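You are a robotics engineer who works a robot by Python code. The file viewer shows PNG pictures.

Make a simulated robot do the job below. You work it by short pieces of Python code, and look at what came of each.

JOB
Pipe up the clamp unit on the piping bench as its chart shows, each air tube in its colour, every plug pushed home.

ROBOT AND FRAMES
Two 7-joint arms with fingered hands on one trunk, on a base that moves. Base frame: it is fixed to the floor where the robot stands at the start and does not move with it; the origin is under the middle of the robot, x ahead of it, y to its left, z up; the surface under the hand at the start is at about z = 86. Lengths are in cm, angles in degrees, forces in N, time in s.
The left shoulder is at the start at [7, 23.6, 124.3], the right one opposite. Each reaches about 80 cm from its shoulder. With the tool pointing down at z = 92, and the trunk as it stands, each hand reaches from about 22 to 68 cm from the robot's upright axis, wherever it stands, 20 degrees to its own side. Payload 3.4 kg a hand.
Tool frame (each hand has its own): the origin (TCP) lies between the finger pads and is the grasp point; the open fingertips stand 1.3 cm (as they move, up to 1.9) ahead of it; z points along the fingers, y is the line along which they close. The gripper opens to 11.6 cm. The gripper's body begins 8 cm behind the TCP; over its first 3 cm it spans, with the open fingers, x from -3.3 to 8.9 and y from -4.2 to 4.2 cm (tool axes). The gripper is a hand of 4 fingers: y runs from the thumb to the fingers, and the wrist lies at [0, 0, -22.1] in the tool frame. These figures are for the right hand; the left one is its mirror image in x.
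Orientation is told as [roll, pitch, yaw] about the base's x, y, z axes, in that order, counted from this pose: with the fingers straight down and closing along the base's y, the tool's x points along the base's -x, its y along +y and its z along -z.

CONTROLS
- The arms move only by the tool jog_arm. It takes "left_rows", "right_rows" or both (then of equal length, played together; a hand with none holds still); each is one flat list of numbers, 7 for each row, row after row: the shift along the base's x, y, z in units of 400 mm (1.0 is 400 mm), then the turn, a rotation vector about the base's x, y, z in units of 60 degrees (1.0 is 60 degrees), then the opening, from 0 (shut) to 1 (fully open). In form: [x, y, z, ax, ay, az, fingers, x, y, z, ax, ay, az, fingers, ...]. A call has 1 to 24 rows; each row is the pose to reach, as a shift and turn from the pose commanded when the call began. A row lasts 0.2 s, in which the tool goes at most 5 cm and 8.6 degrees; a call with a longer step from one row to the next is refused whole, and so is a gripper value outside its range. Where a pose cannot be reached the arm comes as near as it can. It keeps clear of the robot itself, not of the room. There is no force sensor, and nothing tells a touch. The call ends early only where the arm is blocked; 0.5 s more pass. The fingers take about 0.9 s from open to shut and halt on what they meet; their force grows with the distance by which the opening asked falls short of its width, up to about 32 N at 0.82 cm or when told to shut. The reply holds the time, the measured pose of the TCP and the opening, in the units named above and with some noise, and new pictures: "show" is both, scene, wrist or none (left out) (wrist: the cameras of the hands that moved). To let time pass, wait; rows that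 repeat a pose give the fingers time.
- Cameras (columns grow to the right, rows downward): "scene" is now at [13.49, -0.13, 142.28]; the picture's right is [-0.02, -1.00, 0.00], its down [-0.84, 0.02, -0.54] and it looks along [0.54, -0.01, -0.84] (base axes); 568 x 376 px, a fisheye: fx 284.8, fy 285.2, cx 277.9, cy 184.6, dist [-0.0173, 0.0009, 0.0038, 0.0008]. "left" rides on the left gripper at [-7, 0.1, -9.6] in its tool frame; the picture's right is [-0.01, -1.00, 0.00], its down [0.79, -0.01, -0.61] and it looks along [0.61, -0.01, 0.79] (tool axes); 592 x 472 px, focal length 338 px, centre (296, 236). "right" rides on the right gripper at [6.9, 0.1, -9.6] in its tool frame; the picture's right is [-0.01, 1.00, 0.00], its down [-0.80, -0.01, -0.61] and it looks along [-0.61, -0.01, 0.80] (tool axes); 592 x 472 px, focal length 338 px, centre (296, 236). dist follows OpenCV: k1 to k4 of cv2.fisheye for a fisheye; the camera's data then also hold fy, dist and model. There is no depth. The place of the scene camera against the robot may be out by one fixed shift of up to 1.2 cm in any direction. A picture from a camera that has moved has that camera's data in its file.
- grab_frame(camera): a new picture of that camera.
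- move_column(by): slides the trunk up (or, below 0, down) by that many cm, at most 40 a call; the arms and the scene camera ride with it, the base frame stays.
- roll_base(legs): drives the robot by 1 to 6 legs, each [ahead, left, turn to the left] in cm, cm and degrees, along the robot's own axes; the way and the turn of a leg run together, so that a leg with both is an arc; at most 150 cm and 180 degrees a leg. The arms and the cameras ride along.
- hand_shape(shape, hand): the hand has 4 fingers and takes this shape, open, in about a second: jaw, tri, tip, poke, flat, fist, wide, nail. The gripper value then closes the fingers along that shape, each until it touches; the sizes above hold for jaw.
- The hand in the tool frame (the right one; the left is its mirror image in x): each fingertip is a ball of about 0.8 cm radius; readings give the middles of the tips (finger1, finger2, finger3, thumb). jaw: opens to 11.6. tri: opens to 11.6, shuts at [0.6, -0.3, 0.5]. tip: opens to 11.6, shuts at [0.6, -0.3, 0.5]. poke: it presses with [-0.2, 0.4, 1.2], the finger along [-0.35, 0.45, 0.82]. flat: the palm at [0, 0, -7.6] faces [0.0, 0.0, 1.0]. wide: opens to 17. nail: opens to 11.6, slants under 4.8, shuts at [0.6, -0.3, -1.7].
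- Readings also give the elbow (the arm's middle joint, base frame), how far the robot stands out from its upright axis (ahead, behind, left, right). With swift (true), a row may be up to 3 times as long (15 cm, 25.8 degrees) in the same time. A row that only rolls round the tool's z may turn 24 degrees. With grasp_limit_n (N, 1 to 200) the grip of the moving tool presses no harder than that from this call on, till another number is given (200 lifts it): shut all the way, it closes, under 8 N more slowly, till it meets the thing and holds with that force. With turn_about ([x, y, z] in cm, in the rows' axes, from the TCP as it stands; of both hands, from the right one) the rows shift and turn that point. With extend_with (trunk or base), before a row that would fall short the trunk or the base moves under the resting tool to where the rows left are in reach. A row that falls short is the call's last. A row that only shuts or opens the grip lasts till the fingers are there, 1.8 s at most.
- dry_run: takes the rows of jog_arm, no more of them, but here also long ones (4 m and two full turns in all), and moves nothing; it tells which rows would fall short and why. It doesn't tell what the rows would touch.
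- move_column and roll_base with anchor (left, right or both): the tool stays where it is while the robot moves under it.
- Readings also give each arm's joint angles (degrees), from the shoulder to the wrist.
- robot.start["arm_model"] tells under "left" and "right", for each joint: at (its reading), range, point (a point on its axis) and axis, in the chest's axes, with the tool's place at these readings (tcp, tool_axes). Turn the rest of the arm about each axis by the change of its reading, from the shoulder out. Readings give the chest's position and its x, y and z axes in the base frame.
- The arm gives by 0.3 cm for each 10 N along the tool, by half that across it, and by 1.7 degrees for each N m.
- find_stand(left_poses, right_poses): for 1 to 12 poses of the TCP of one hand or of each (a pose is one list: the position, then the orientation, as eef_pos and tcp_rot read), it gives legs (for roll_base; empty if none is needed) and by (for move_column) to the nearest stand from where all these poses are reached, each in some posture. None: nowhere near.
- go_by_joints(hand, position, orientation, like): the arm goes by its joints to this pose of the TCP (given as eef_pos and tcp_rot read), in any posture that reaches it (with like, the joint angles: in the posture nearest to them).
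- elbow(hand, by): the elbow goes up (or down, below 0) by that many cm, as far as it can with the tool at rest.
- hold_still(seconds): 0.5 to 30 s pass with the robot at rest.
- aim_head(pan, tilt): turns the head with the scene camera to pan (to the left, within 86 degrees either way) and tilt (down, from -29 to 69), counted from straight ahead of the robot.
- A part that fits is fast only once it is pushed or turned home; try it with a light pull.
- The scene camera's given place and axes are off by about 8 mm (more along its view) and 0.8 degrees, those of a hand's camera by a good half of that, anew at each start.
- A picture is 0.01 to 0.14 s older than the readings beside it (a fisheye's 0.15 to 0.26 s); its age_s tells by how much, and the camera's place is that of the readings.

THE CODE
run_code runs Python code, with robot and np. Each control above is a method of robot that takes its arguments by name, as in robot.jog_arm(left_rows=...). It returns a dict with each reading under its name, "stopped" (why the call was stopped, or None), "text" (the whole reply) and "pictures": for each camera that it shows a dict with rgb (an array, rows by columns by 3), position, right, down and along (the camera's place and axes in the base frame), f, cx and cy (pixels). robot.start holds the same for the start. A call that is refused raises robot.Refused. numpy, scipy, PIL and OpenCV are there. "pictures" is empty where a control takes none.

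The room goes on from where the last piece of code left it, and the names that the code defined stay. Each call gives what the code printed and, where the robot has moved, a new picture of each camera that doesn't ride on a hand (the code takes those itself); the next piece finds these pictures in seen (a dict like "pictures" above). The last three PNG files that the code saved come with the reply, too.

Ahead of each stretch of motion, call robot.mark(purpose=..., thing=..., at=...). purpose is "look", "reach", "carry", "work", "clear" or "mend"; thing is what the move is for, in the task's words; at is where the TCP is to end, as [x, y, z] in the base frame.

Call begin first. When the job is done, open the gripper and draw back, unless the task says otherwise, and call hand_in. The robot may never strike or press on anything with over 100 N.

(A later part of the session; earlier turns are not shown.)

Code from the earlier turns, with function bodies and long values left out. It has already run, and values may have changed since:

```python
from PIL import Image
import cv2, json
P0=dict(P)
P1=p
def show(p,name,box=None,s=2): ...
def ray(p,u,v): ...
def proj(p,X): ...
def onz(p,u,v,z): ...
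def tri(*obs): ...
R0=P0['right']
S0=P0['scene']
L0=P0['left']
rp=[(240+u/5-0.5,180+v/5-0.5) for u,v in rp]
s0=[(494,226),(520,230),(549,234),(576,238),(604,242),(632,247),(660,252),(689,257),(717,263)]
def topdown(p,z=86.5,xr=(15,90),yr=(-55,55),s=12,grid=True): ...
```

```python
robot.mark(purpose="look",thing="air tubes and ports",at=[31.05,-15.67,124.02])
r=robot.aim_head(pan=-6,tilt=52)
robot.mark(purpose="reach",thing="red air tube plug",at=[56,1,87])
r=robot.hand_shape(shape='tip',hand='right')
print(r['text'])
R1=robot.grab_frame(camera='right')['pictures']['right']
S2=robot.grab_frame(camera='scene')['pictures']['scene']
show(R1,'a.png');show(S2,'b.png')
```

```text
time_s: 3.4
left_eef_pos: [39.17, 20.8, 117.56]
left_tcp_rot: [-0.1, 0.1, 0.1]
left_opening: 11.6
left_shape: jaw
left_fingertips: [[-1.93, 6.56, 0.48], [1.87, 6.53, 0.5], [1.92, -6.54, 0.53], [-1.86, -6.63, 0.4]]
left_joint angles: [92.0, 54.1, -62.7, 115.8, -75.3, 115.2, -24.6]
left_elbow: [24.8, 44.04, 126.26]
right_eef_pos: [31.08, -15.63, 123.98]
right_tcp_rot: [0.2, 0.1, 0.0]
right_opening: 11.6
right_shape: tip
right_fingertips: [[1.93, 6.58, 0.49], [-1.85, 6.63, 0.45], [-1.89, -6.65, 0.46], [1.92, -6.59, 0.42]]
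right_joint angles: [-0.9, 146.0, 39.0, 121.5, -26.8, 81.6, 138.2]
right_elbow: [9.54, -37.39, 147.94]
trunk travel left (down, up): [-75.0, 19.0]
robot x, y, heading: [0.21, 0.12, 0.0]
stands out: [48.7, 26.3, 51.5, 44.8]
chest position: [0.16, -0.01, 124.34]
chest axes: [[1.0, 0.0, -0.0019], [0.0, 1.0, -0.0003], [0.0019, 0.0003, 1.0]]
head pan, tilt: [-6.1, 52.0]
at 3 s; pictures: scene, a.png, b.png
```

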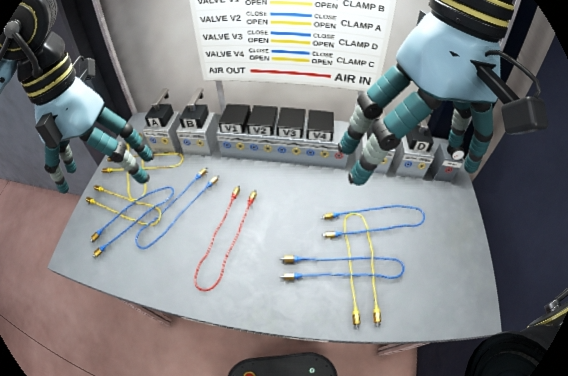

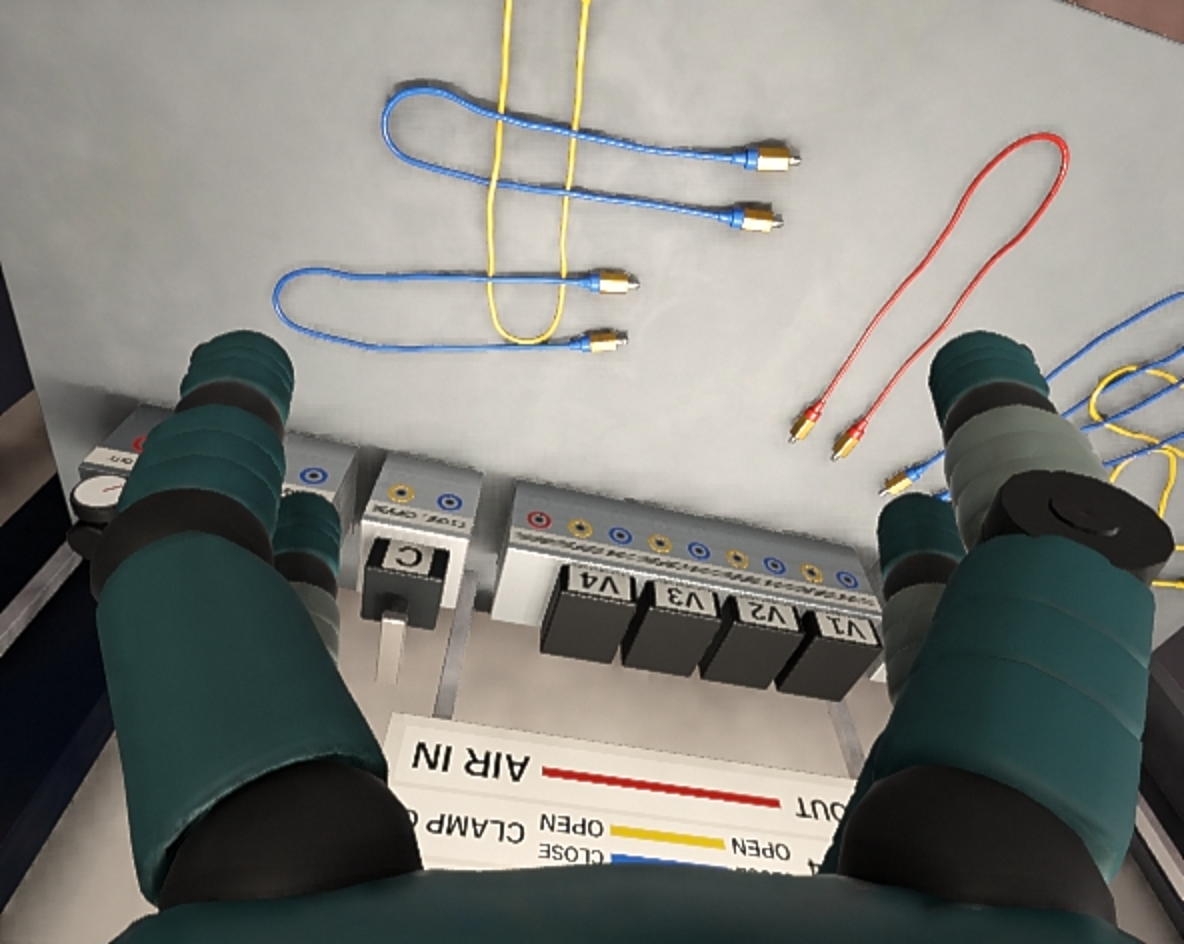

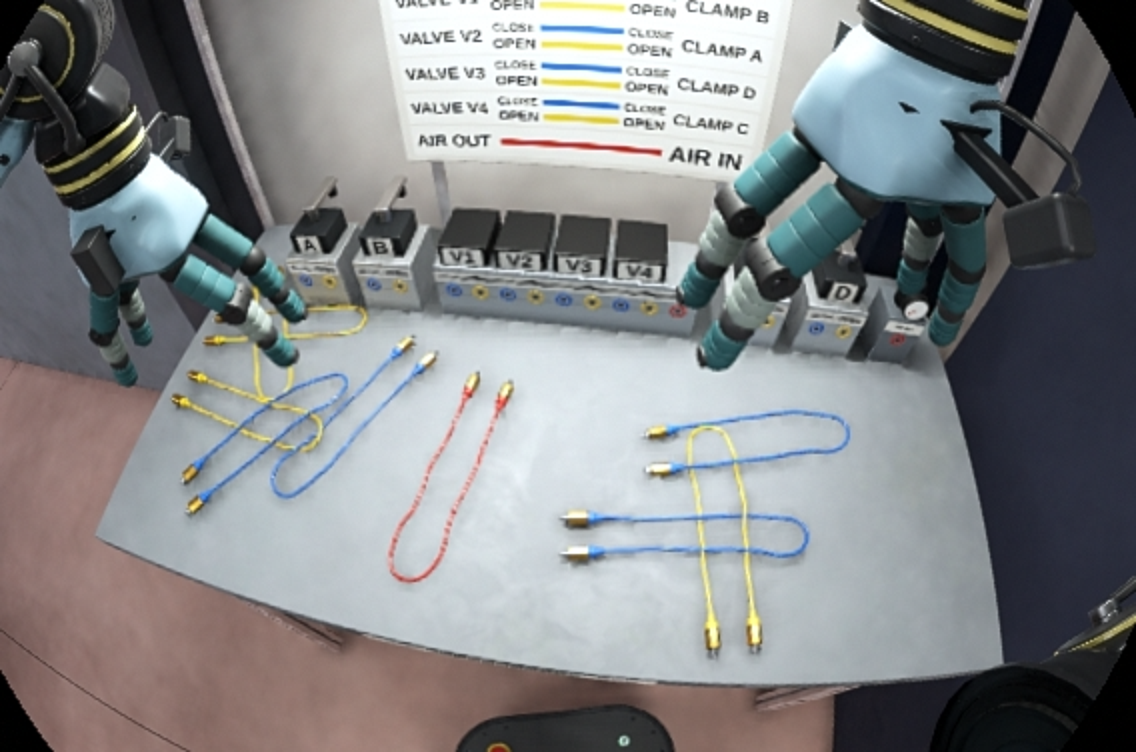

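```python
from scipy.spatial.transform import Rotation as Rot, Slerp
RD=np.diag([-1.,1,-1])
def rpy2R(rpy): return Rot.from_euler('xyz',rpy,degrees=True).as_matrix()@RD
def R2rpy(R): return Rot.from_matrix(R@RD).as_euler('xyz',degrees=True)
ST={'r':r}
GR={'left':1.0,'right':1.0}
def upd(r):
    if 'left_eef_pos' in r: ST['r']=r
    return r
def pose(h,r=None):
    r=r or ST['r']; return np.array(r[h+'_eef_pos'],float),rpy2R(r[h+'_tcp_rot'])
def status(h):
    r=ST['r']; print(h,'t',r['time_s'],'pos',r[h+'_eef_pos'],'rot',r[h+'_tcp_rot'],'open',r[h+'_opening'],'stopped',r['stopped']);print('  tips',r[h+'_fingertips'],'q',r[h+'_joint angles'],'elbow',r[h+'_elbow'])
def mkrows(h,wps,vmax=4.0,wmax=7.5,start=None,minrows=1):
    """wps: list of (pos,R,grip). smooth timing along the polyline"""
    p0,R0_=start if start is not None else pose(h)
    pts=[(p0,R0_,GR[h])]
    for w in wps:
        pts.append((np.array(w[0],float) if w[0] is not None else pts[-1][0], w[1] if w[1] is not None else pts[-1][1], w[2] if len(w)>2 and w[2] is not None else pts[-1][2]))
    rows=[]
    for a,b in zip(pts[:-1],pts[1:]):
        rv=Rot.from_matrix(b[1]@a[1].T).as_rotvec()
        n=int(max(minrows,np.ceil(np.linalg.norm(b[0]-a[0])/vmax),np.ceil(np.degrees(np.linalg.norm(rv))/wmax)))
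        for i in range(1,n+1):
            t=i/n
            p=a[0]+(b[0]-a[0])*t; R=Rot.from_rotvec(rv*t).as_matrix()@a[1]
            rows.append((p,R,a[2]+(b[2]-a[2])*t))
    return rows
def enc(rows,p0,R0_):
    out=[]
    for p,R,g in rows:
        out+=list((p-p0)/40)+list(np.degrees(Rot.from_matrix(R@R0_.T).as_rotvec())/60)+[float(np.clip(g,0,1))]
    return [float(x) for x in out]
def play(h,rows,start=None,**kw):
    p0,R0_=start if start is not None else pose(h)
    while rows:
        n=len(rows) if len(rows)<=24 else int(np.ceil(len(rows)/np.ceil(len(rows)/24)))
        ch,rows=rows[:n],rows[n:]
        r=upd(robot.jog_arm(**{h+'_rows':enc(ch,p0,R0_)},**kw))
        GR[h]=ch[-1][2]; p0,R0_=ch[-1][0],ch[-1][1]
        if r['stopped']: print('STOPPED',r['stopped']); break
    return r
def move(h,wps,vmax=4.0,wmax=7.5,minrows=1,**kw):
    return play(h,mkrows(h,wps,vmax,wmax,minrows=minrows),**kw)
def dry(h,wps):
    rows=mkrows(h,wps,vmax=1000,wmax=60)
    r=robot.dry_run(**{h+'_rows':enc(rows,*pose(h))}); return r['text']
def snap(c):
    r=upd(robot.grab_frame(camera=c)); p=r['pictures'][c]
    if c!='scene': p['tcp']=pose(c)
    return p
print(robot.grab_frame(camera='right').keys())
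print(dry('right',[([46,-2,106],rpy2R([0,0,-18]),0.33)]))
```

```text
dict_keys(['stopped', 'text', 'taken', 'pictures'])
right hand would fall short: row 1 (row 1: joint 2, 7 at its end (1 is at the shoulder); short by 12.0 cm and 8.0 degrees; another posture of the arm reaches the last pose; with extend_with the robot looks for a place from which the rows are in reach)
right fingertips at the last pose, as now bent (base frame): [[46.2, 4.8, 105.5], [49.8, 3.7, 105.5], [45.7, -8.9, 105.5], [42.1, -7.7, 105.5]]
at 3 s; pictures: scene
```

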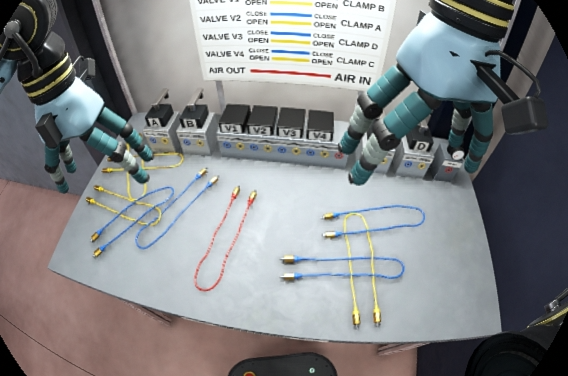

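```python
from scipy.optimize import least_squares
AM=robot.start['arm_model']
def _rot(a,t):
    K=np.array([[0,-a[2],a[1]],[a[2],0,-a[0]],[-a[1],a[0],0]]); return np.eye(3)+np.sin(t)*K+(1-np.cos(t))*K@K
def fk(h,q,full=False):
    m=AM[h];R=np.eye(3);t=np.zeros(3);pts=[];axs=[]
    for i in range(7):
        a=np.array(m['axis'][i]);a=a/np.linalg.norm(a);p=np.array(m['point'][i])
        pts.append(R@p+t);axs.append(R@a)
        Ri=_rot(a,np.radians(q[i]-m['at'][i])); t=t+R@(p-Ri@p); R=R@Ri
    P=R@np.array(m['tcp'])+t; RR=R@np.array(m['tool_axes']).T
    return (P,RR,np.array(pts),np.array(axs)) if full else (P,RR)
def chest(r=None):
    r=r or ST['r']; return np.array(r['chest position']),np.array(r['chest axes']).T
def ik(h,p,R,q0,ch=None,wq=0.0,it=80,center=0.0):
    c,C=ch or chest(); p=C.T@(np.array(p,float)-c);R=C.T@R
    rg=np.array(AM[h]['range']);q=np.clip(np.array(q0,float),rg[:,0]+1,rg[:,1]-1)
    mid=rg.mean(1);half=(rg[:,1]-rg[:,0])/2
    for k in range(it):
        P,RR,pts,axs=fk(h,q,True)
        e=np.r_[p-P,20*Rot.from_matrix(R@RR.T).as_rotvec()]
        J=np.vstack([np.cross(axs,P-pts).T,20*axs.T])
        u=(q-mid)/half
        W=np.diag(1/(1+50*u**12))
        Jp=W@J.T@np.linalg.inv(J@W@J.T+0.5*np.eye(6))
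        dq=np.degrees(Jp@e)
        if center and k<it-10: dq+=(np.eye(7)-Jp@J)@(-center*u**5*30)
        m=np.abs(dq).max()
        if m>15: dq*=15/m
        q=np.clip(q+dq,rg[:,0],rg[:,1])
        if not center and np.linalg.norm(e)<0.01: break
    P,RR,pts,axs=fk(h,q,True)
    err=np.linalg.norm(np.r_[p-P,20*Rot.from_matrix(R@RR.T).as_rotvec()])
    return q,err,C@pts[3]+c,np.minimum(q-rg[:,0],rg[:,1]-q).min()
rng=np.random.default_rng(0)
def sols(h,p,R,ch=None,n=14):
    rg=np.array(AM[h]['range']);out=[]
    for i in range(n):
        q,e,el,mg=ik(h,p,R,rng.uniform(rg[:,0],rg[:,1])*0.7,ch,center=1.0,it=70)
        if e<0.1 and not any(np.abs(q-o[0]).max()<25 for o in out): out.append((q,el,mg))
    return sorted(out,key=lambda o:-o[2])
def toolR(yaw,tilt,camfwd,h):
    """plug points along yaw; tool leans by tilt so that fingers point forward; camfwd: camera on nipple side"""
    R=Rot.from_euler('z',yaw,degrees=True).as_matrix()@Rot.from_euler('y',-tilt,degrees=True).as_matrix()@RD
    flip=(camfwd and h=='right') or (not camfwd and h=='left')
    return R@np.diag([-1.,-1,1]) if flip else R
print(fk('right',ST['r']['right_joint angles'])[0]+chest()[0])
for camf in (False,True):
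  for tilt in (0,35):
    for p in ([56,1,87],[59,-21,92.5],[52,-46,92.5]):
        print(camf,tilt,p)
        for q,el,mg in sols('right',p,toolR(-14,tilt,camf,'right'))[:3]: print('    ',q.round(),el.round(),round(mg))
```

```text
[ 30.84 -15.66 124.09]
False 0 [56, 1, 87]
     [ 72.  -9. -87.  32.  75. -78. -34.] [ 32. -17. 116.] 14
     [  70.   -9.  -82.   33. -110.   79.  146.] [ 32. -17. 116.] 14
False 0 [59, -21, 92.5]
     [ 81.  28. -94.  59. -93.  79. 135.] [ 32. -34. 120.] 36
     [ 79.  28. -90.  59.  84. -81. -45.] [ 32. -34. 120.] 34
     [  49.  -10.   11.   59.  -15. -106.  -80.] [ 29. -20. 109.] 9
False 0 [52, -46, 92.5]
     [ 77.  61. -88.  67. -92.  78. 110.] [ 22. -46. 121.] 37
     [ 73.  61. -83.  67.  85. -80. -70.] [ 22. -46. 120.] 35
     [ 90.  -8. 109.  67.  83.  73.  46.] [ 34. -23. 123.] 15
False 35 [56, 1, 87]
     [ 61.   5. -88.  73.  26. -79.  -0.] [ 31. -23. 111.] 28
     [ 20. -23. -26.  73. 145.  76. 135.] [ 18. -12. 102.] 0
     [  52.    3.  -76.   73. -164.   82.  172.] [ 29. -22. 108.] 0
False 35 [59, -21, 92.5]
     [ 57.  42. -72.  97.  33. -74. -19.] [ 26. -40. 113.] 41
     [ 37.  32. -45.  97.  19. -82. -35.] [ 23. -37. 106.] 33
     [  51.   40.  -64.   97. -151.   77.  157.] [ 25. -39. 111.] 13
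False 35 [52, -46, 92.5]
     [ -1.  57.  -0. 103.  41. -64. -62.] [  9. -47. 109.] 41
     [ 13.  78. -30. 103.  50. -50. -45.] [ 11. -50. 118.] 41
     [ 42.  83. -63. 103.  52. -45. -40.] [ 12. -50. 121.] 41
True 0 [56, 1, 87]
     [ 74.  -8. -92.  33. -99.  76. -33.] [ 32. -17. 117.] 15
     [ 66. -10. -67.  33.  55. -83. 144.] [ 31. -16. 114.] 13
True 0 [59, -21, 92.5]
     [ 82.  28. -95.  59. -92.  79. -45.] [ 32. -34. 121.] 36
     [ 77.  28. -84.  59.  80. -83. 135.] [ 32. -34. 119.] 32
     [  49.  -10.   11.   59.  -16. -106.  100.] [ 29. -19. 109.] 9
True 0 [52, -46, 92.5]
     [ 77.  61. -88.  67. -92.  78. -70.] [ 22. -46. 121.] 37
     [ 73.  61. -82.  67.  85. -80. 110.] [ 22. -46. 120.] 35
     [  91.   -7.  110.   67.   81.   72. -134.] [ 34. -23. 124.] 16
True 35 [56, 1, 87]
     [  81.    1. -115.   73. -130.   68.   15.] [ 34. -21. 119.] 24
     [  90.   -5. -128.   73.   61.  -60. -159.] [ 34. -19. 123.] 13
     [ 28. -11. -41.  73. -19. -82. 147.] [ 21. -16. 102.] 12
True 35 [59, -21, 92.5]
     [  87.   42. -111.   97. -133.   61.   -2.] [ 29. -40. 122.] 31
     [ 20.   3. -13.  97.  -8. -85. 115.] [ 19. -25. 100.] 26
     [ 103.   34. -133.   97.   54.  -51. -172.] [ 31. -37. 128.] 0
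True 35 [52, -46, 92.5]
     [  1.  37.  12. 103.  31. -75. 103.] [ 10. -41. 103.] 40
     [  46.   83.  -68.  103. -128.   45.  -40.] [ 12. -50. 121.] 36
     [ -45.  116.    6.  103. -128.   25.  -14.] [ 18. -48. 131.] 21
at 3 s; pictures: none, as the robot has not moved
```

```python
def snap(c):
    r=robot.grab_frame(camera=c); p=r['pictures'][c]
    if c!='scene': p['tcp']=pose(c)
    return p
robot.mark(purpose="reach",thing="red air tube plug",at=[56,1,87])
print(dry('right',[([37,-15.6,120],rpy2R([0,0,0]),0.28)]))
r=move('right',[([37,-15.6,120],rpy2R([0,0,0]),0.28)],minrows=4)
status('right')
R2=snap('right');show(R2,'a.png');S3=snap('scene');show(S3,'b.png',(300,40,568,260),4)
```

```text
every row is in reach
right fingertips at the last pose, as now bent (base frame): [[35.0, -9.0, 119.5], [38.8, -9.0, 119.5], [38.8, -22.2, 119.5], [35.0, -22.2, 119.5]]
right t 5.5 pos [37.03, -15.73, 119.89] rot [0.1, -0.1, 0.0] open 3.12 stopped None
  tips [[1.9, 2.05, 0.4], [-1.91, 2.14, 0.4], [-1.85, -2.08, 0.43], [1.92, -2.19, 0.35]] q [-21.1, 141.9, 47.3, 116.2, -41.9, 80.4, 143.5] elbow [16.93, -38.69, 145.08]
at 6 s; pictures: scene, a.png, b.png
```

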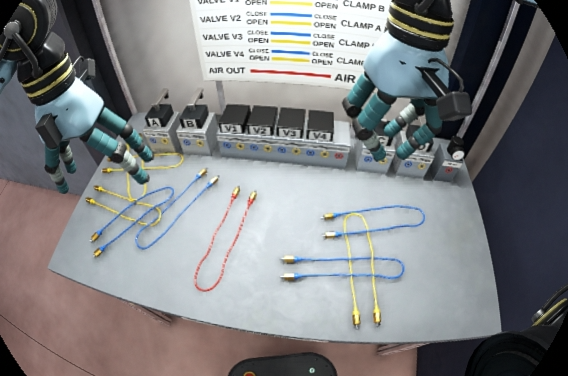

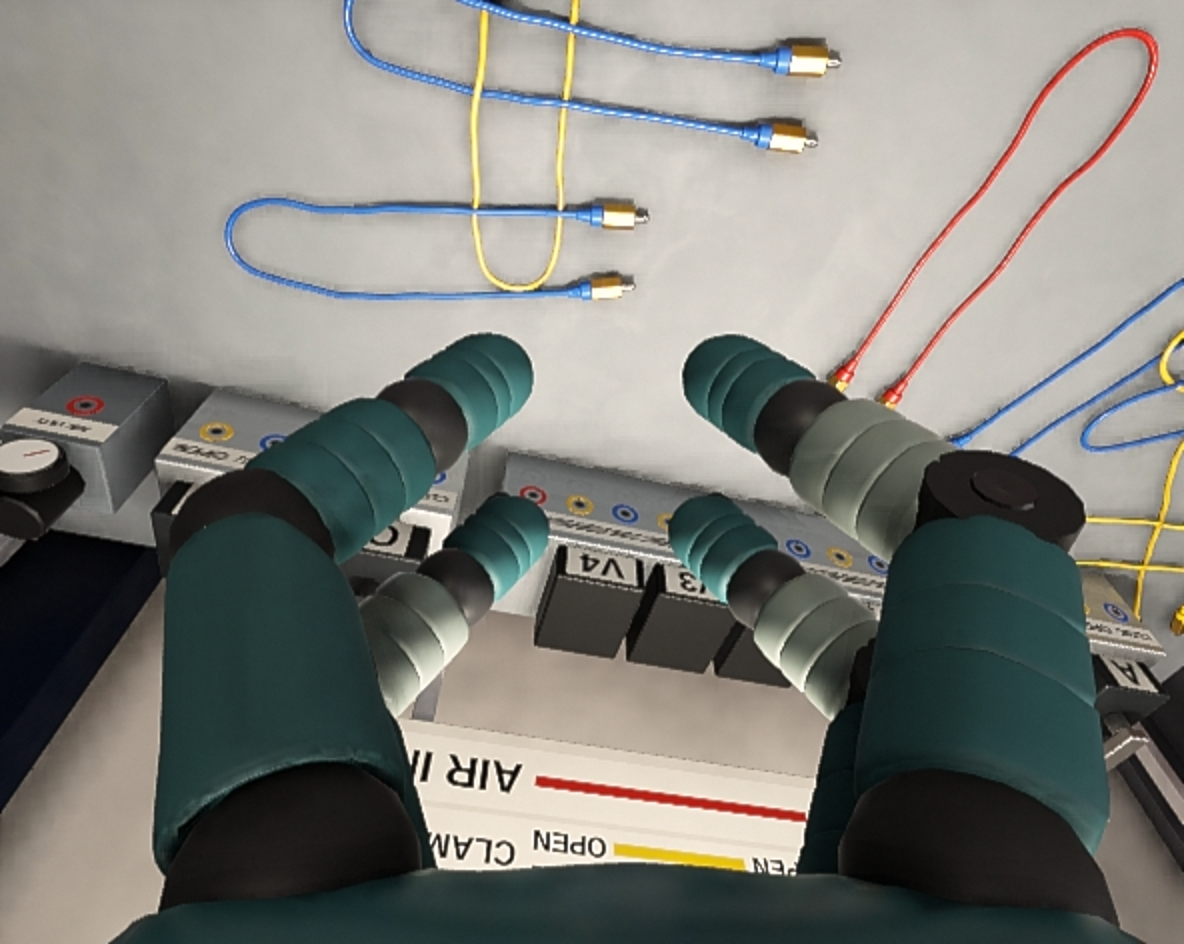

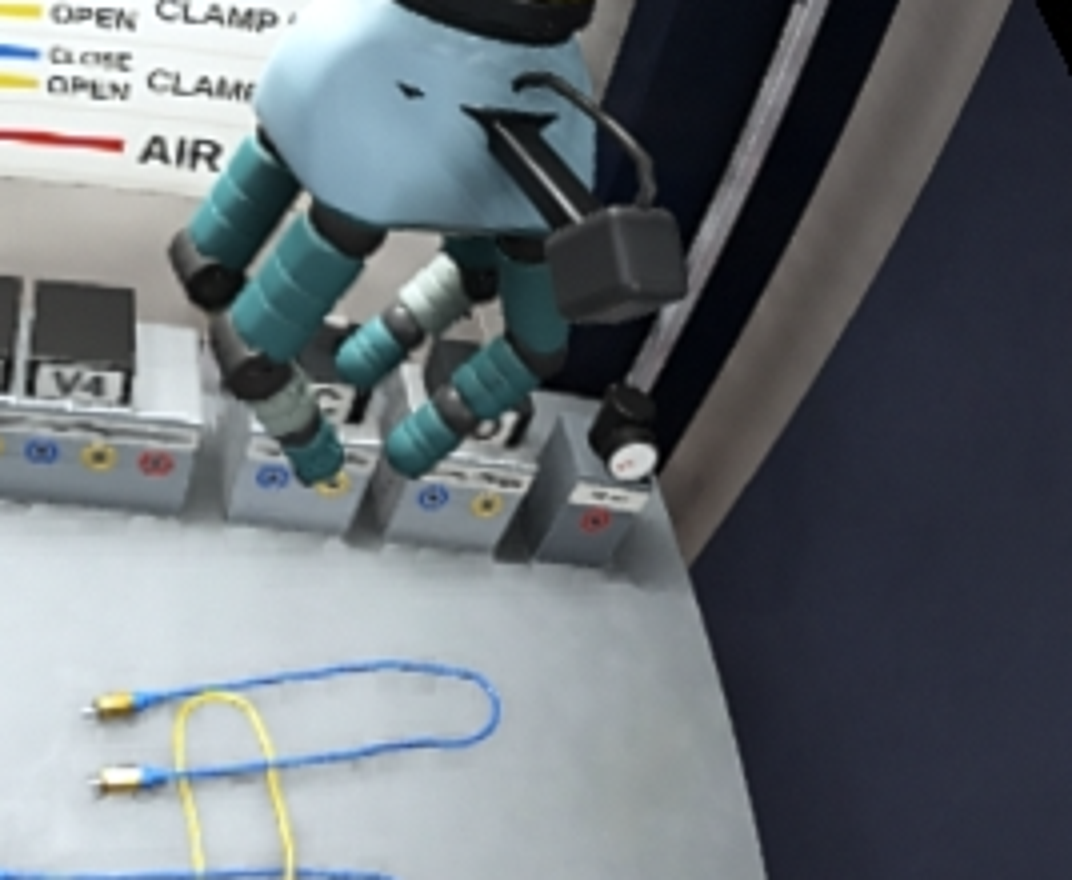

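```python
print('column foot',onz(L0,325,178,30),onz(L0,365,180,30),onz(L0,325,178,20))
print('col carriage', [onz(L0,360,345,z) for z in (80,90,100)])
print('chest bottom', [onz(L0,390,397,z) for z in (95,100,105,110)])
print('legs',onz(S0,176,289,0),onz(S0,380,335,0), 'base front',onz(S0,283,329,25),onz(S0,283,329,35))
print('edge',onz(S0,60,229,86),onz(S0,300,311,86),onz(S0,440,327,86))
def chest_at(x,y,hd,z=124.3): return np.array([x,y,z]),Rot.from_euler('z',hd,degrees=True).as_matrix()
ch=chest_at(9.7,5.8,-14)
q0=[79,28,-90,59,84,-81,-45]
for nm,p,yaw in [('red',[54,2,87.3],-20),('AIRIN',[57.5,-19.6,92.5],-14),('OUT',[50,-45,92.5],-14),('V3c',[61,-6,92.5],-14),('BR1',[48,-17,87.3],90),('BR2',[34,-7,87.3],85),('Y4',[25,-17,87.3],-184),('Y4b',[25,-17,87.3],176)]:
    print(nm)
    for q,el,mg in sols('right',p,toolR(yaw,0,False,'right'),ch)[:3]: print('    ',q.round(),el.round(),round(mg))
```

```text
column foot [-4.87 10.98 30.  ] [-5.43 -1.93 30.  ] [-10.11   9.97  20.  ]
col carriage [array([-22.01,   5.09,  80.  ]), array([-7.6 ,  8.41, 90.  ]), array([  6.81,  11.73, 100.  ])]
chest bottom [array([-16.78,   2.31,  95.  ]), array([ -7.04,   5.17, 100.  ]), array([  2.7 ,   8.03, 105.  ]), array([ 12.44,  10.89, 110.  ])]
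legs [41.85 52.28  0.  ] [ 15.26 -51.11   0.  ] base front [21.06 -2.35 25.  ] [20.42 -2.16 35.  ]
edge [36.85 57.82 86.  ] [20.64 -4.58 86.  ] [ 13.36 -34.43  86.  ]
red
     [ 71.  -0. -94.  71.  74. -80. -11.] [ 36. -22. 115.] 23
     [  48.   -5.  -64.   71. -139.   98.  158.] [ 32. -19. 107.] 14
     [  99.  -12. -132.   71.  -63.   53.  166.] [ 38. -18. 126.] 6
AIRIN
     [ 80.  29. -94.  80.  83. -80. -39.] [ 32. -35. 120.] 35
     [  77.   30.  -89.   80. -100.   83.  141.] [ 32. -35. 119.] 31
     [ 34. -19.   2.  80. 162. 114.  92.] [ 29. -14. 105.] 1
OUT
     [ 77.  61. -89.  78. -94.  79. 108.] [ 20. -44. 121.] 36
     [ 74.  61. -85.  78.  84. -80. -72.] [ 20. -44. 120.] 35
     [ 102.  -14.  126.   78. -111.  -61. -145.] [ 38. -21. 128.] 9
V3c
     [ 80.   4. -94.  60.  84. -82. -33.] [ 37. -24. 119.] 27
     [  73.    3.  -81.   60. -109.   88.  145.] [ 36. -24. 117.] 26
BR1
     [  74.   39.  -98.  103.   73.  -76. -127.] [ 28. -39. 118.] 39
     [  74.   39.  -97.  103. -107.   76.   53.] [ 28. -39. 118.] 39
     [   9.  -23.   -3.  103.  -24. -113.  164.] [ 20. -10. 100.] 0
BR2
     [  68.   34. -103.  129.   60.  -83.  -89.] [ 29. -37. 115.] 15
     [  72.   33. -106.  129. -119.   80.   92.] [ 30. -37. 116.] 15
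Y4
Y4b
at 6 s; pictures: none, as the robot has not moved
```

```python
def uv2xy(u,v,a=-14):
    a=np.radians(a);return np.array([u*np.cos(a)-v*np.sin(a),u*np.sin(a)+v*np.cos(a)])
T=[('red',[54,2,87.3],-20),('AIRIN',[57.5,-19.6,92.5],-14),('OUT',[50,-45,92.5],-14),('V3c',[61,-6,92.5],-14),('BR1',[48,-17,87.3],90),('BR2',[34,-7,87.3],85),('Y4',[25,-17,87.3],176),('Y4up',[27,-17,95],176),('Y4b',[24,-21,87.3],176)]
for u0,v0,z in [(4,8,124.3),(5,6,124.3),(4,5,124.3)]:
    ch=chest_at(*uv2xy(u0,v0),-14,z);print(u0,v0,z)
    for nm,p,yaw in T:
        s=sols('right',p,toolR(yaw,0,False,'right'),ch,n=8)
        print('  ',nm,[(q.round().astype(int).tolist(),round(mg)) for q,el,mg in s[:2]])
```

```text
4 8 124.3
   red [([71, -5, -91, 57, 74, -80, -20], 18), ([56, -8, -68, 57, -132, 92, 153], 15)]
   AIRIN [([82, 22, -95, 65, -93, 79, 133], 36), ([80, 22, -92, 65, 84, -81, -47], 34)]
   OUT [([76, 51, -86, 64, 85, -80, -78], 35), ([61, -11, 58, 64, -53, -98, -132], 12)]
   V3c [([80, -6, -93, 38, -95, 81, 134], 17), ([79, -6, -89, 38, 82, -82, -46], 17)]
   BR1 [([76, 35, -99, 93, 77, -74, -133], 39), ([18, -17, -5, 93, -15, -112, 170], 2)]
   BR2 [([70, 34, -101, 122, 64, -81, -96], 22), ([73, 33, -104, 122, -115, 79, 85], 22)]
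   Y4 [([-30, -7, -12, 144, -13, -114, 82], 0), ([4, 56, -44, 144, 40, -98, 145], 0)]
   Y4up []
   Y4b []
5 6 124.3
   red [([70, -8, -91, 55, 73, -81, -19], 15), ([57, -11, -69, 55, -132, 91, 155], 12)]
   AIRIN [([81, 21, -94, 67, -95, 80, 137], 35), ([80, 21, -93, 67, 84, -81, -43], 34)]
   OUT [([79, 53, -91, 70, -93, 79, 107], 36), ([76, 53, -86, 70, 85, -80, -73], 35)]
   V3c [([79, -8, -90, 38, 82, -82, -44], 15)]
   BR1 [([75, 33, -98, 94, 76, -75, -130], 40), ([75, 33, -97, 94, -104, 76, 50], 39)]
   BR2 [([70, 29, -102, 121, 64, -81, -93], 23), ([73, 28, -105, 121, -115, 79, 88], 23)]
   Y4 [([6, 52, -49, 144, 37, -101, 148], 0), ([62, 60, -104, 144, -129, 80, -11], 0)]
   Y4up []
   Y4b []
4 5 124.3
   red [([70, -13, -90, 47, 73, -80, -23], 10)]
   AIRIN [([82, 18, -95, 62, -93, 80, 135], 35), ([80, 18, -92, 62, 84, -81, -45], 34)]
   OUT [([80, 50, -92, 67, -92, 79, 107], 36), ([77, 50, -87, 67, 85, -80, -73], 35)]
   V3c [([79, -18, -89, 20, 82, -82, -52], 5)]
   BR1 [([75, 30, -97, 90, -103, 76, 49], 39), ([18, -23, -4, 90, -22, -110, 170], 0)]
   BR2 [([71, 27, -102, 118, 65, -81, -94], 26), ([-15, -23, -29, 118, 150, 113, 4], 0)]
   Y4 [([11, 50, -53, 142, 38, -101, 149], 2), ([107, 35, -145, 142, 61, -52, -171], 1)]
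   Y4up []
   Y4b [([-33, -23, -6, 144, 156, 110, -116], 0), ([57, 69, -98, 144, -128, 78, -20], 0)]
at 6 s; pictures: none, as the robot has not moved
```

```python
def tool_ray(p,u,v):
    o,d=ray(p,u,v);t,R=p['tcp'];return R.T@(o-t),R.T@d
def onx(p,u,v,x):
    o,d=tool_ray(p,u,v);return o+d*(x-o[0])/d[0]
for u,v in [(490,378),(422,420),(340,480),(255,520),(725,378),(795,420),(870,470),(1000,500)]:
    print((u,v),onx(R2,u/2,v/2,1.9))
for u,v in [(512,528),(455,582),(410,630),(705,528),(760,582),(810,640)]:
    print((u,v),onx(R2,u/2,v/2,-1.9))
Image.fromarray(topdown(L0,z=87,xr=(30,42),yr=(-12,2),s=70,grid=False)).save('a.png')
Image.fromarray(topdown(R2,z=87,xr=(30,42),yr=(-12,2),s=70,grid=False)).save('b.png')
show(R2,'c.png',(200,150,420,320),6)
```

```text
(490, 378) [ 1.9  -1.35 -0.84]
(422, 420) [ 1.9  -2.13 -1.97]
(340, 480) [ 1.9  -2.86 -3.28]
(255, 520) [ 1.9 -3.6 -4. ]
(725, 378) [ 1.9   2.13 -0.89]
(795, 420) [ 1.9   2.9  -2.04]
(870, 470) [ 1.9   3.54 -3.16]
(1000, 500) [ 1.9   4.83 -3.74]
(512, 528) [-1.9  -1.42  0.05]
(455, 582) [-1.9  -2.29 -1.36]
(410, 630) [-1.9  -2.86 -2.43]
(705, 528) [-1.9   2.3   0.01]
(760, 582) [-1.9   3.08 -1.41]
(810, 640) [-1.9   3.64 -2.67]
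at 6 s; pictures: a.png, b.png, c.png
```

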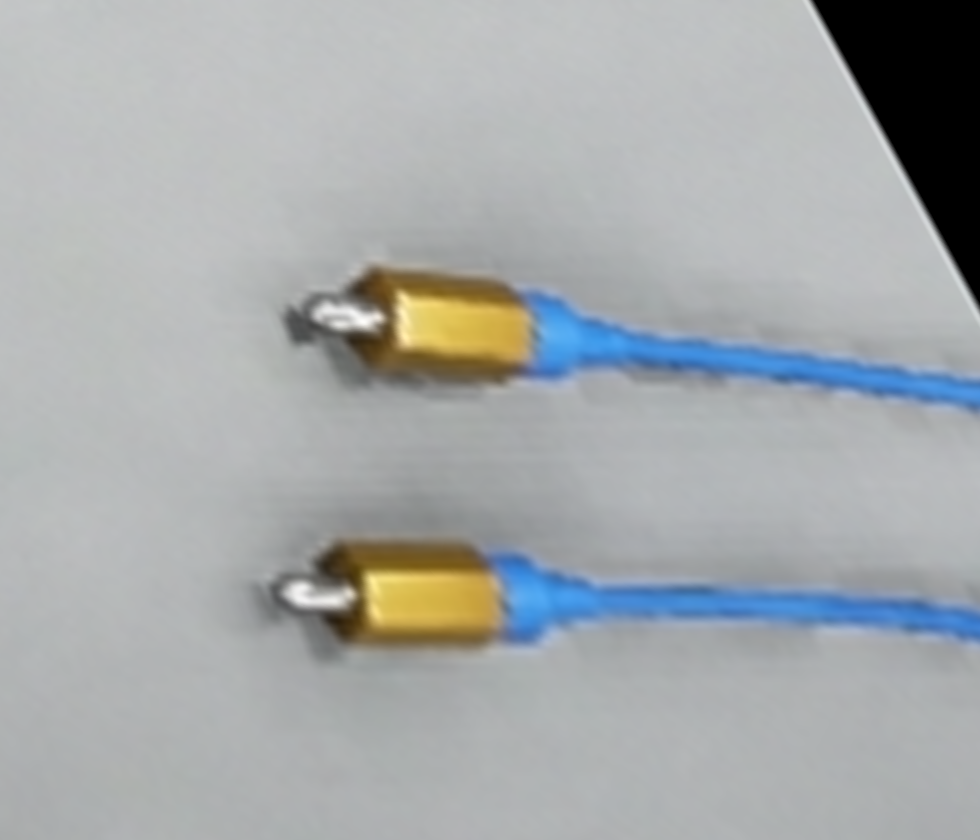

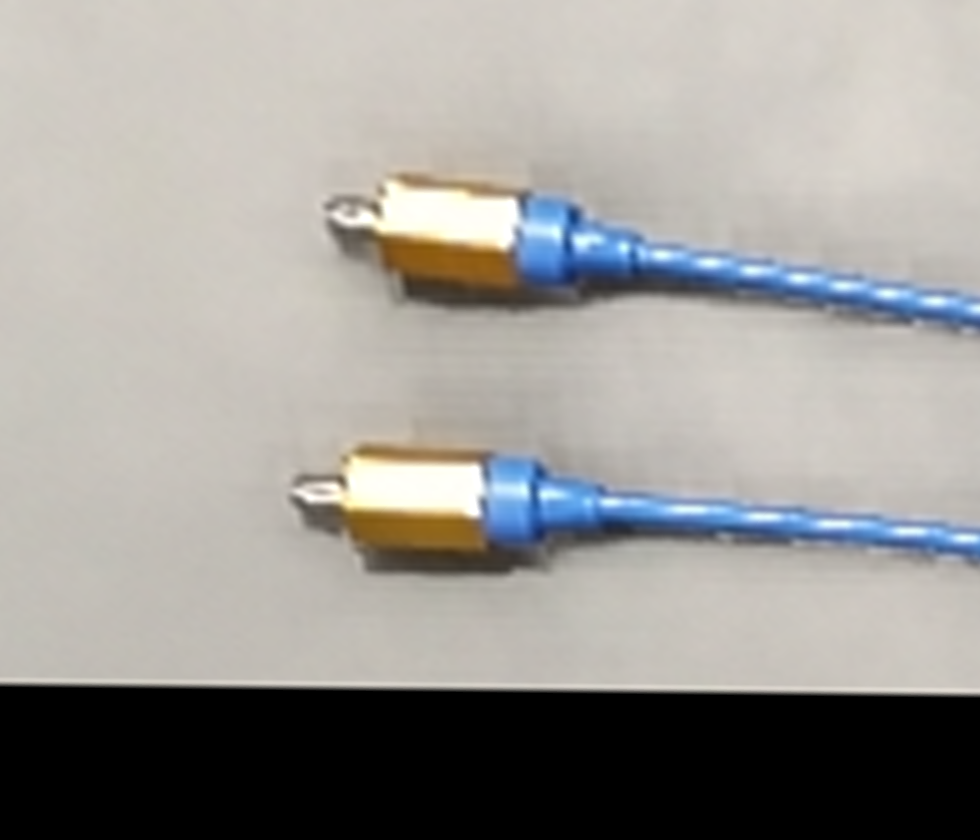

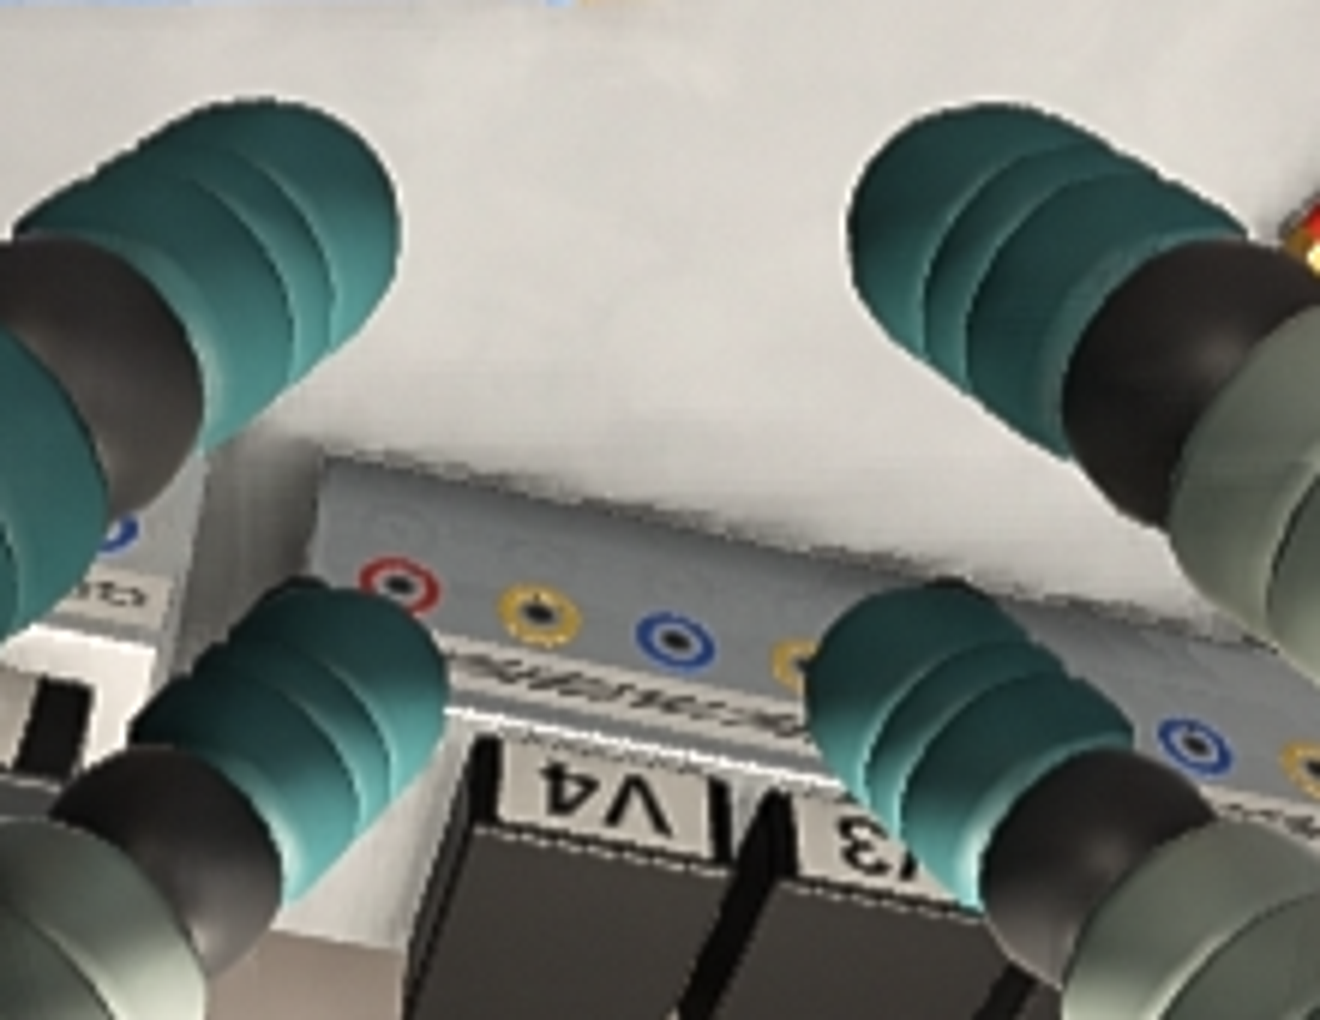

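```python
ch=chest()
pr=np.array([40,-5,103.]);Rr=toolR(-5,0,False,'right')
pl=np.array([38,33,108.]);Rl=toolR(0,0,False,'left')
qr=ik('right',pr,Rr,[75,20,-94,80,80,-80,-30],ch,center=1);ql=ik('left',pl,Rl,[75,40,-94,80,80,-80,-50],ch,center=1)
print(qr,ql,R2rpy(Rl))
robot.mark(purpose="clear",thing="left hand out of the right hand's way",at=pl.tolist())
r=upd(robot.go_by_joints(hand='left',position=pl.tolist(),orientation=R2rpy(Rl).tolist(),like=ql[0].tolist()));status('left')
L1=snap('left');L1['r']=ST['r']
robot.mark(purpose="reach",thing="red air tube plug",at=[48,-8,103])
r=upd(robot.go_by_joints(hand='right',position=pr.tolist(),orientation=R2rpy(Rr).tolist(),like=qr[0].tolist()));status('right')
R3=snap('right');R3['r']=ST['r']
show(L1,'a.png');show(R3,'b.png')
```

```text
(array([ 101.12,   28.35, -100.  ,  109.72,   97.68,  -82.38,   -5.01]), np.float64(5.2948756019017e-15), array([ 31.97, -34.16, 128.79]), np.float64(32.62364560169955)) (array([ 113.47,   82.17, -103.6 ,  122.31,   97.84,  -96.47,  -49.81]), np.float64(1.3870459025446472e-14), array([ 13.16,  50.27, 126.35]), np.float64(18.53489644013024)) [  0.   0. 180.]
left t 10.1 pos [38.04, 33.12, 107.99] rot [0.2, 0.0, 180.1] open 11.61 stopped None
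  tips [[-1.93, 6.56, 0.48], [1.87, 6.53, 0.5], [1.92, -6.54, 0.53], [-1.86, -6.63, 0.4]] q [111.6, 82.9, -101.7, 123.1, 97.5, -96.4, -49.6] elbow [13.16, 50.35, 126.31]
right t 14.0 pos [39.95, -4.91, 103.01] rot [0.0, 0.0, -5.2] open 3.28 stopped None
  tips [[1.91, 2.38, 0.45], [-1.93, 2.4, 0.46], [-1.9, -2.31, 0.49], [1.94, -2.47, 0.33]] q [99.1, 29.0, -98.1, 110.6, 96.0, -83.7, -4.1] elbow [32.02, -34.42, 128.03]
at 14 s; pictures: scene, a.png, b.png
```

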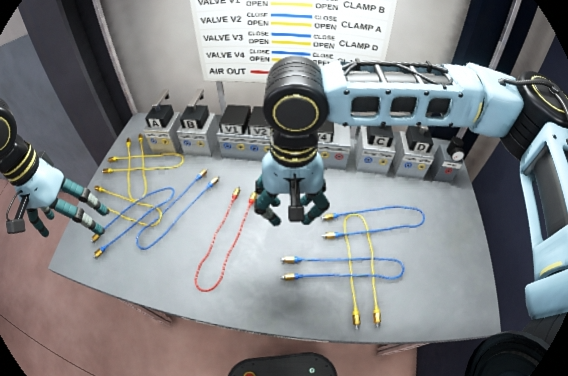

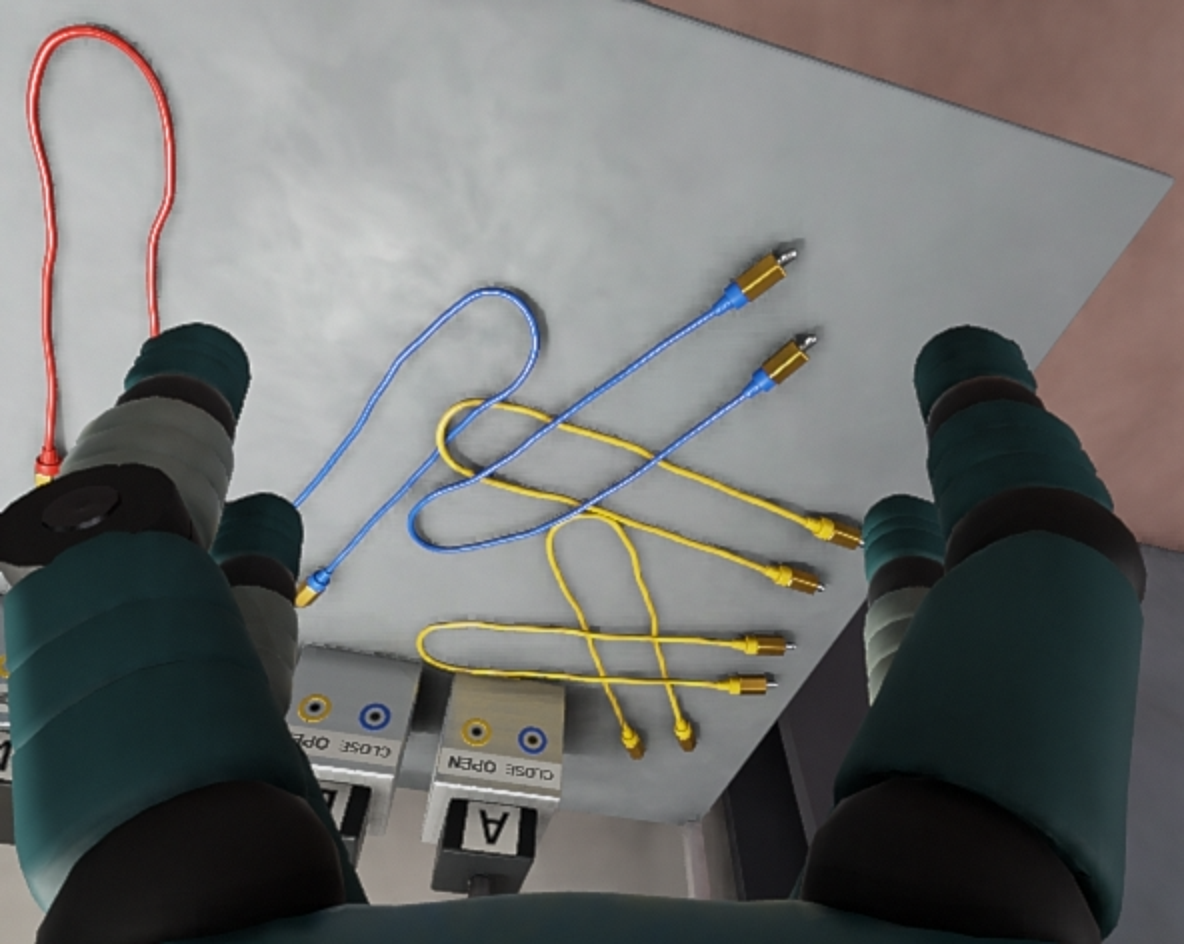

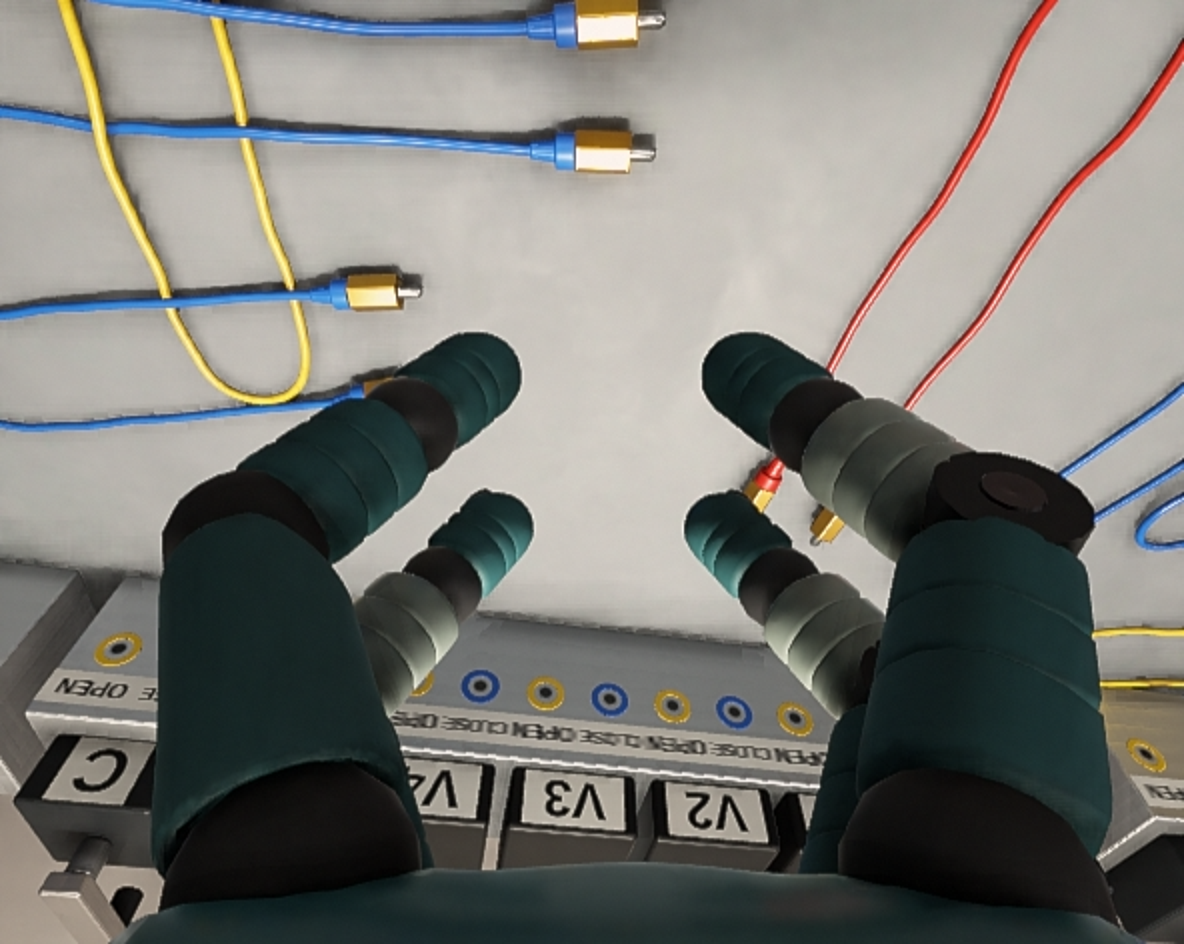

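```python
R0['tcp']=pose('right',robot.start);L0['tcp']=pose('left',robot.start)
def snap(c):
    r=robot.grab_frame(camera=c); p=r['pictures'][c]; p['r']={k:v for k,v in ST['r'].items() if k!='pictures'}
    if c!='scene': p['tcp']=pose(c)
    p['cam']=c
    return p
S4=snap('scene')
robot.mark(purpose="reach",thing="red air tube plug",at=[47.5,-8,103])
r=upd(robot.roll_base(legs=[[8.7,7.7,-14]]));print(r['text'])
R4=snap('right');L2=snap('left');S5=snap('scene')
show(L2,'a.png');show(R4,'b.png');show(S5,'c.png')
```

```text
time_s: 16.0
left_eef_pos: [54.46, 29.52, 108.09]
left_tcp_rot: [0.1, 0.2, 165.8]
left_opening: 11.61
left_shape: jaw
left_fingertips: [[-1.93, 6.56, 0.48], [1.87, 6.53, 0.5], [1.92, -6.54, 0.53], [-1.86, -6.63, 0.4]]
left_joint angles: [114.9, 82.8, -105.1, 123.3, 97.8, -96.1, -49.5]
left_elbow: [34.52, 52.28, 126.22]
right_eef_pos: [47.14, -7.89, 103.15]
right_tcp_rot: [0.0, 0.1, -19.3]
right_opening: 3.28
right_shape: tip
right_fingertips: [[1.91, 2.38, 0.45], [-1.93, 2.4, 0.46], [-1.9, -2.31, 0.49], [1.94, -2.47, 0.33]]
right_joint angles: [99.0, 29.1, -98.0, 110.6, 96.1, -83.8, -4.2]
right_elbow: [32.42, -34.43, 128.26]
trunk travel left (down, up): [-75.3, 18.7]
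robot x, y, heading: [9.71, 6.92, -14.0]
stands out: [44.0, 26.3, 57.1, 40.4]
chest position: [9.9, 6.69, 124.68]
chest axes: [[0.9697, -0.2442, -0.0015], [0.2442, 0.9697, -0.0006], [0.0016, 0.0002, 1.0]]
head pan, tilt: [-6.1, 52.0]
at 16 s; pictures: scene, a.png, b.png, c.png
```

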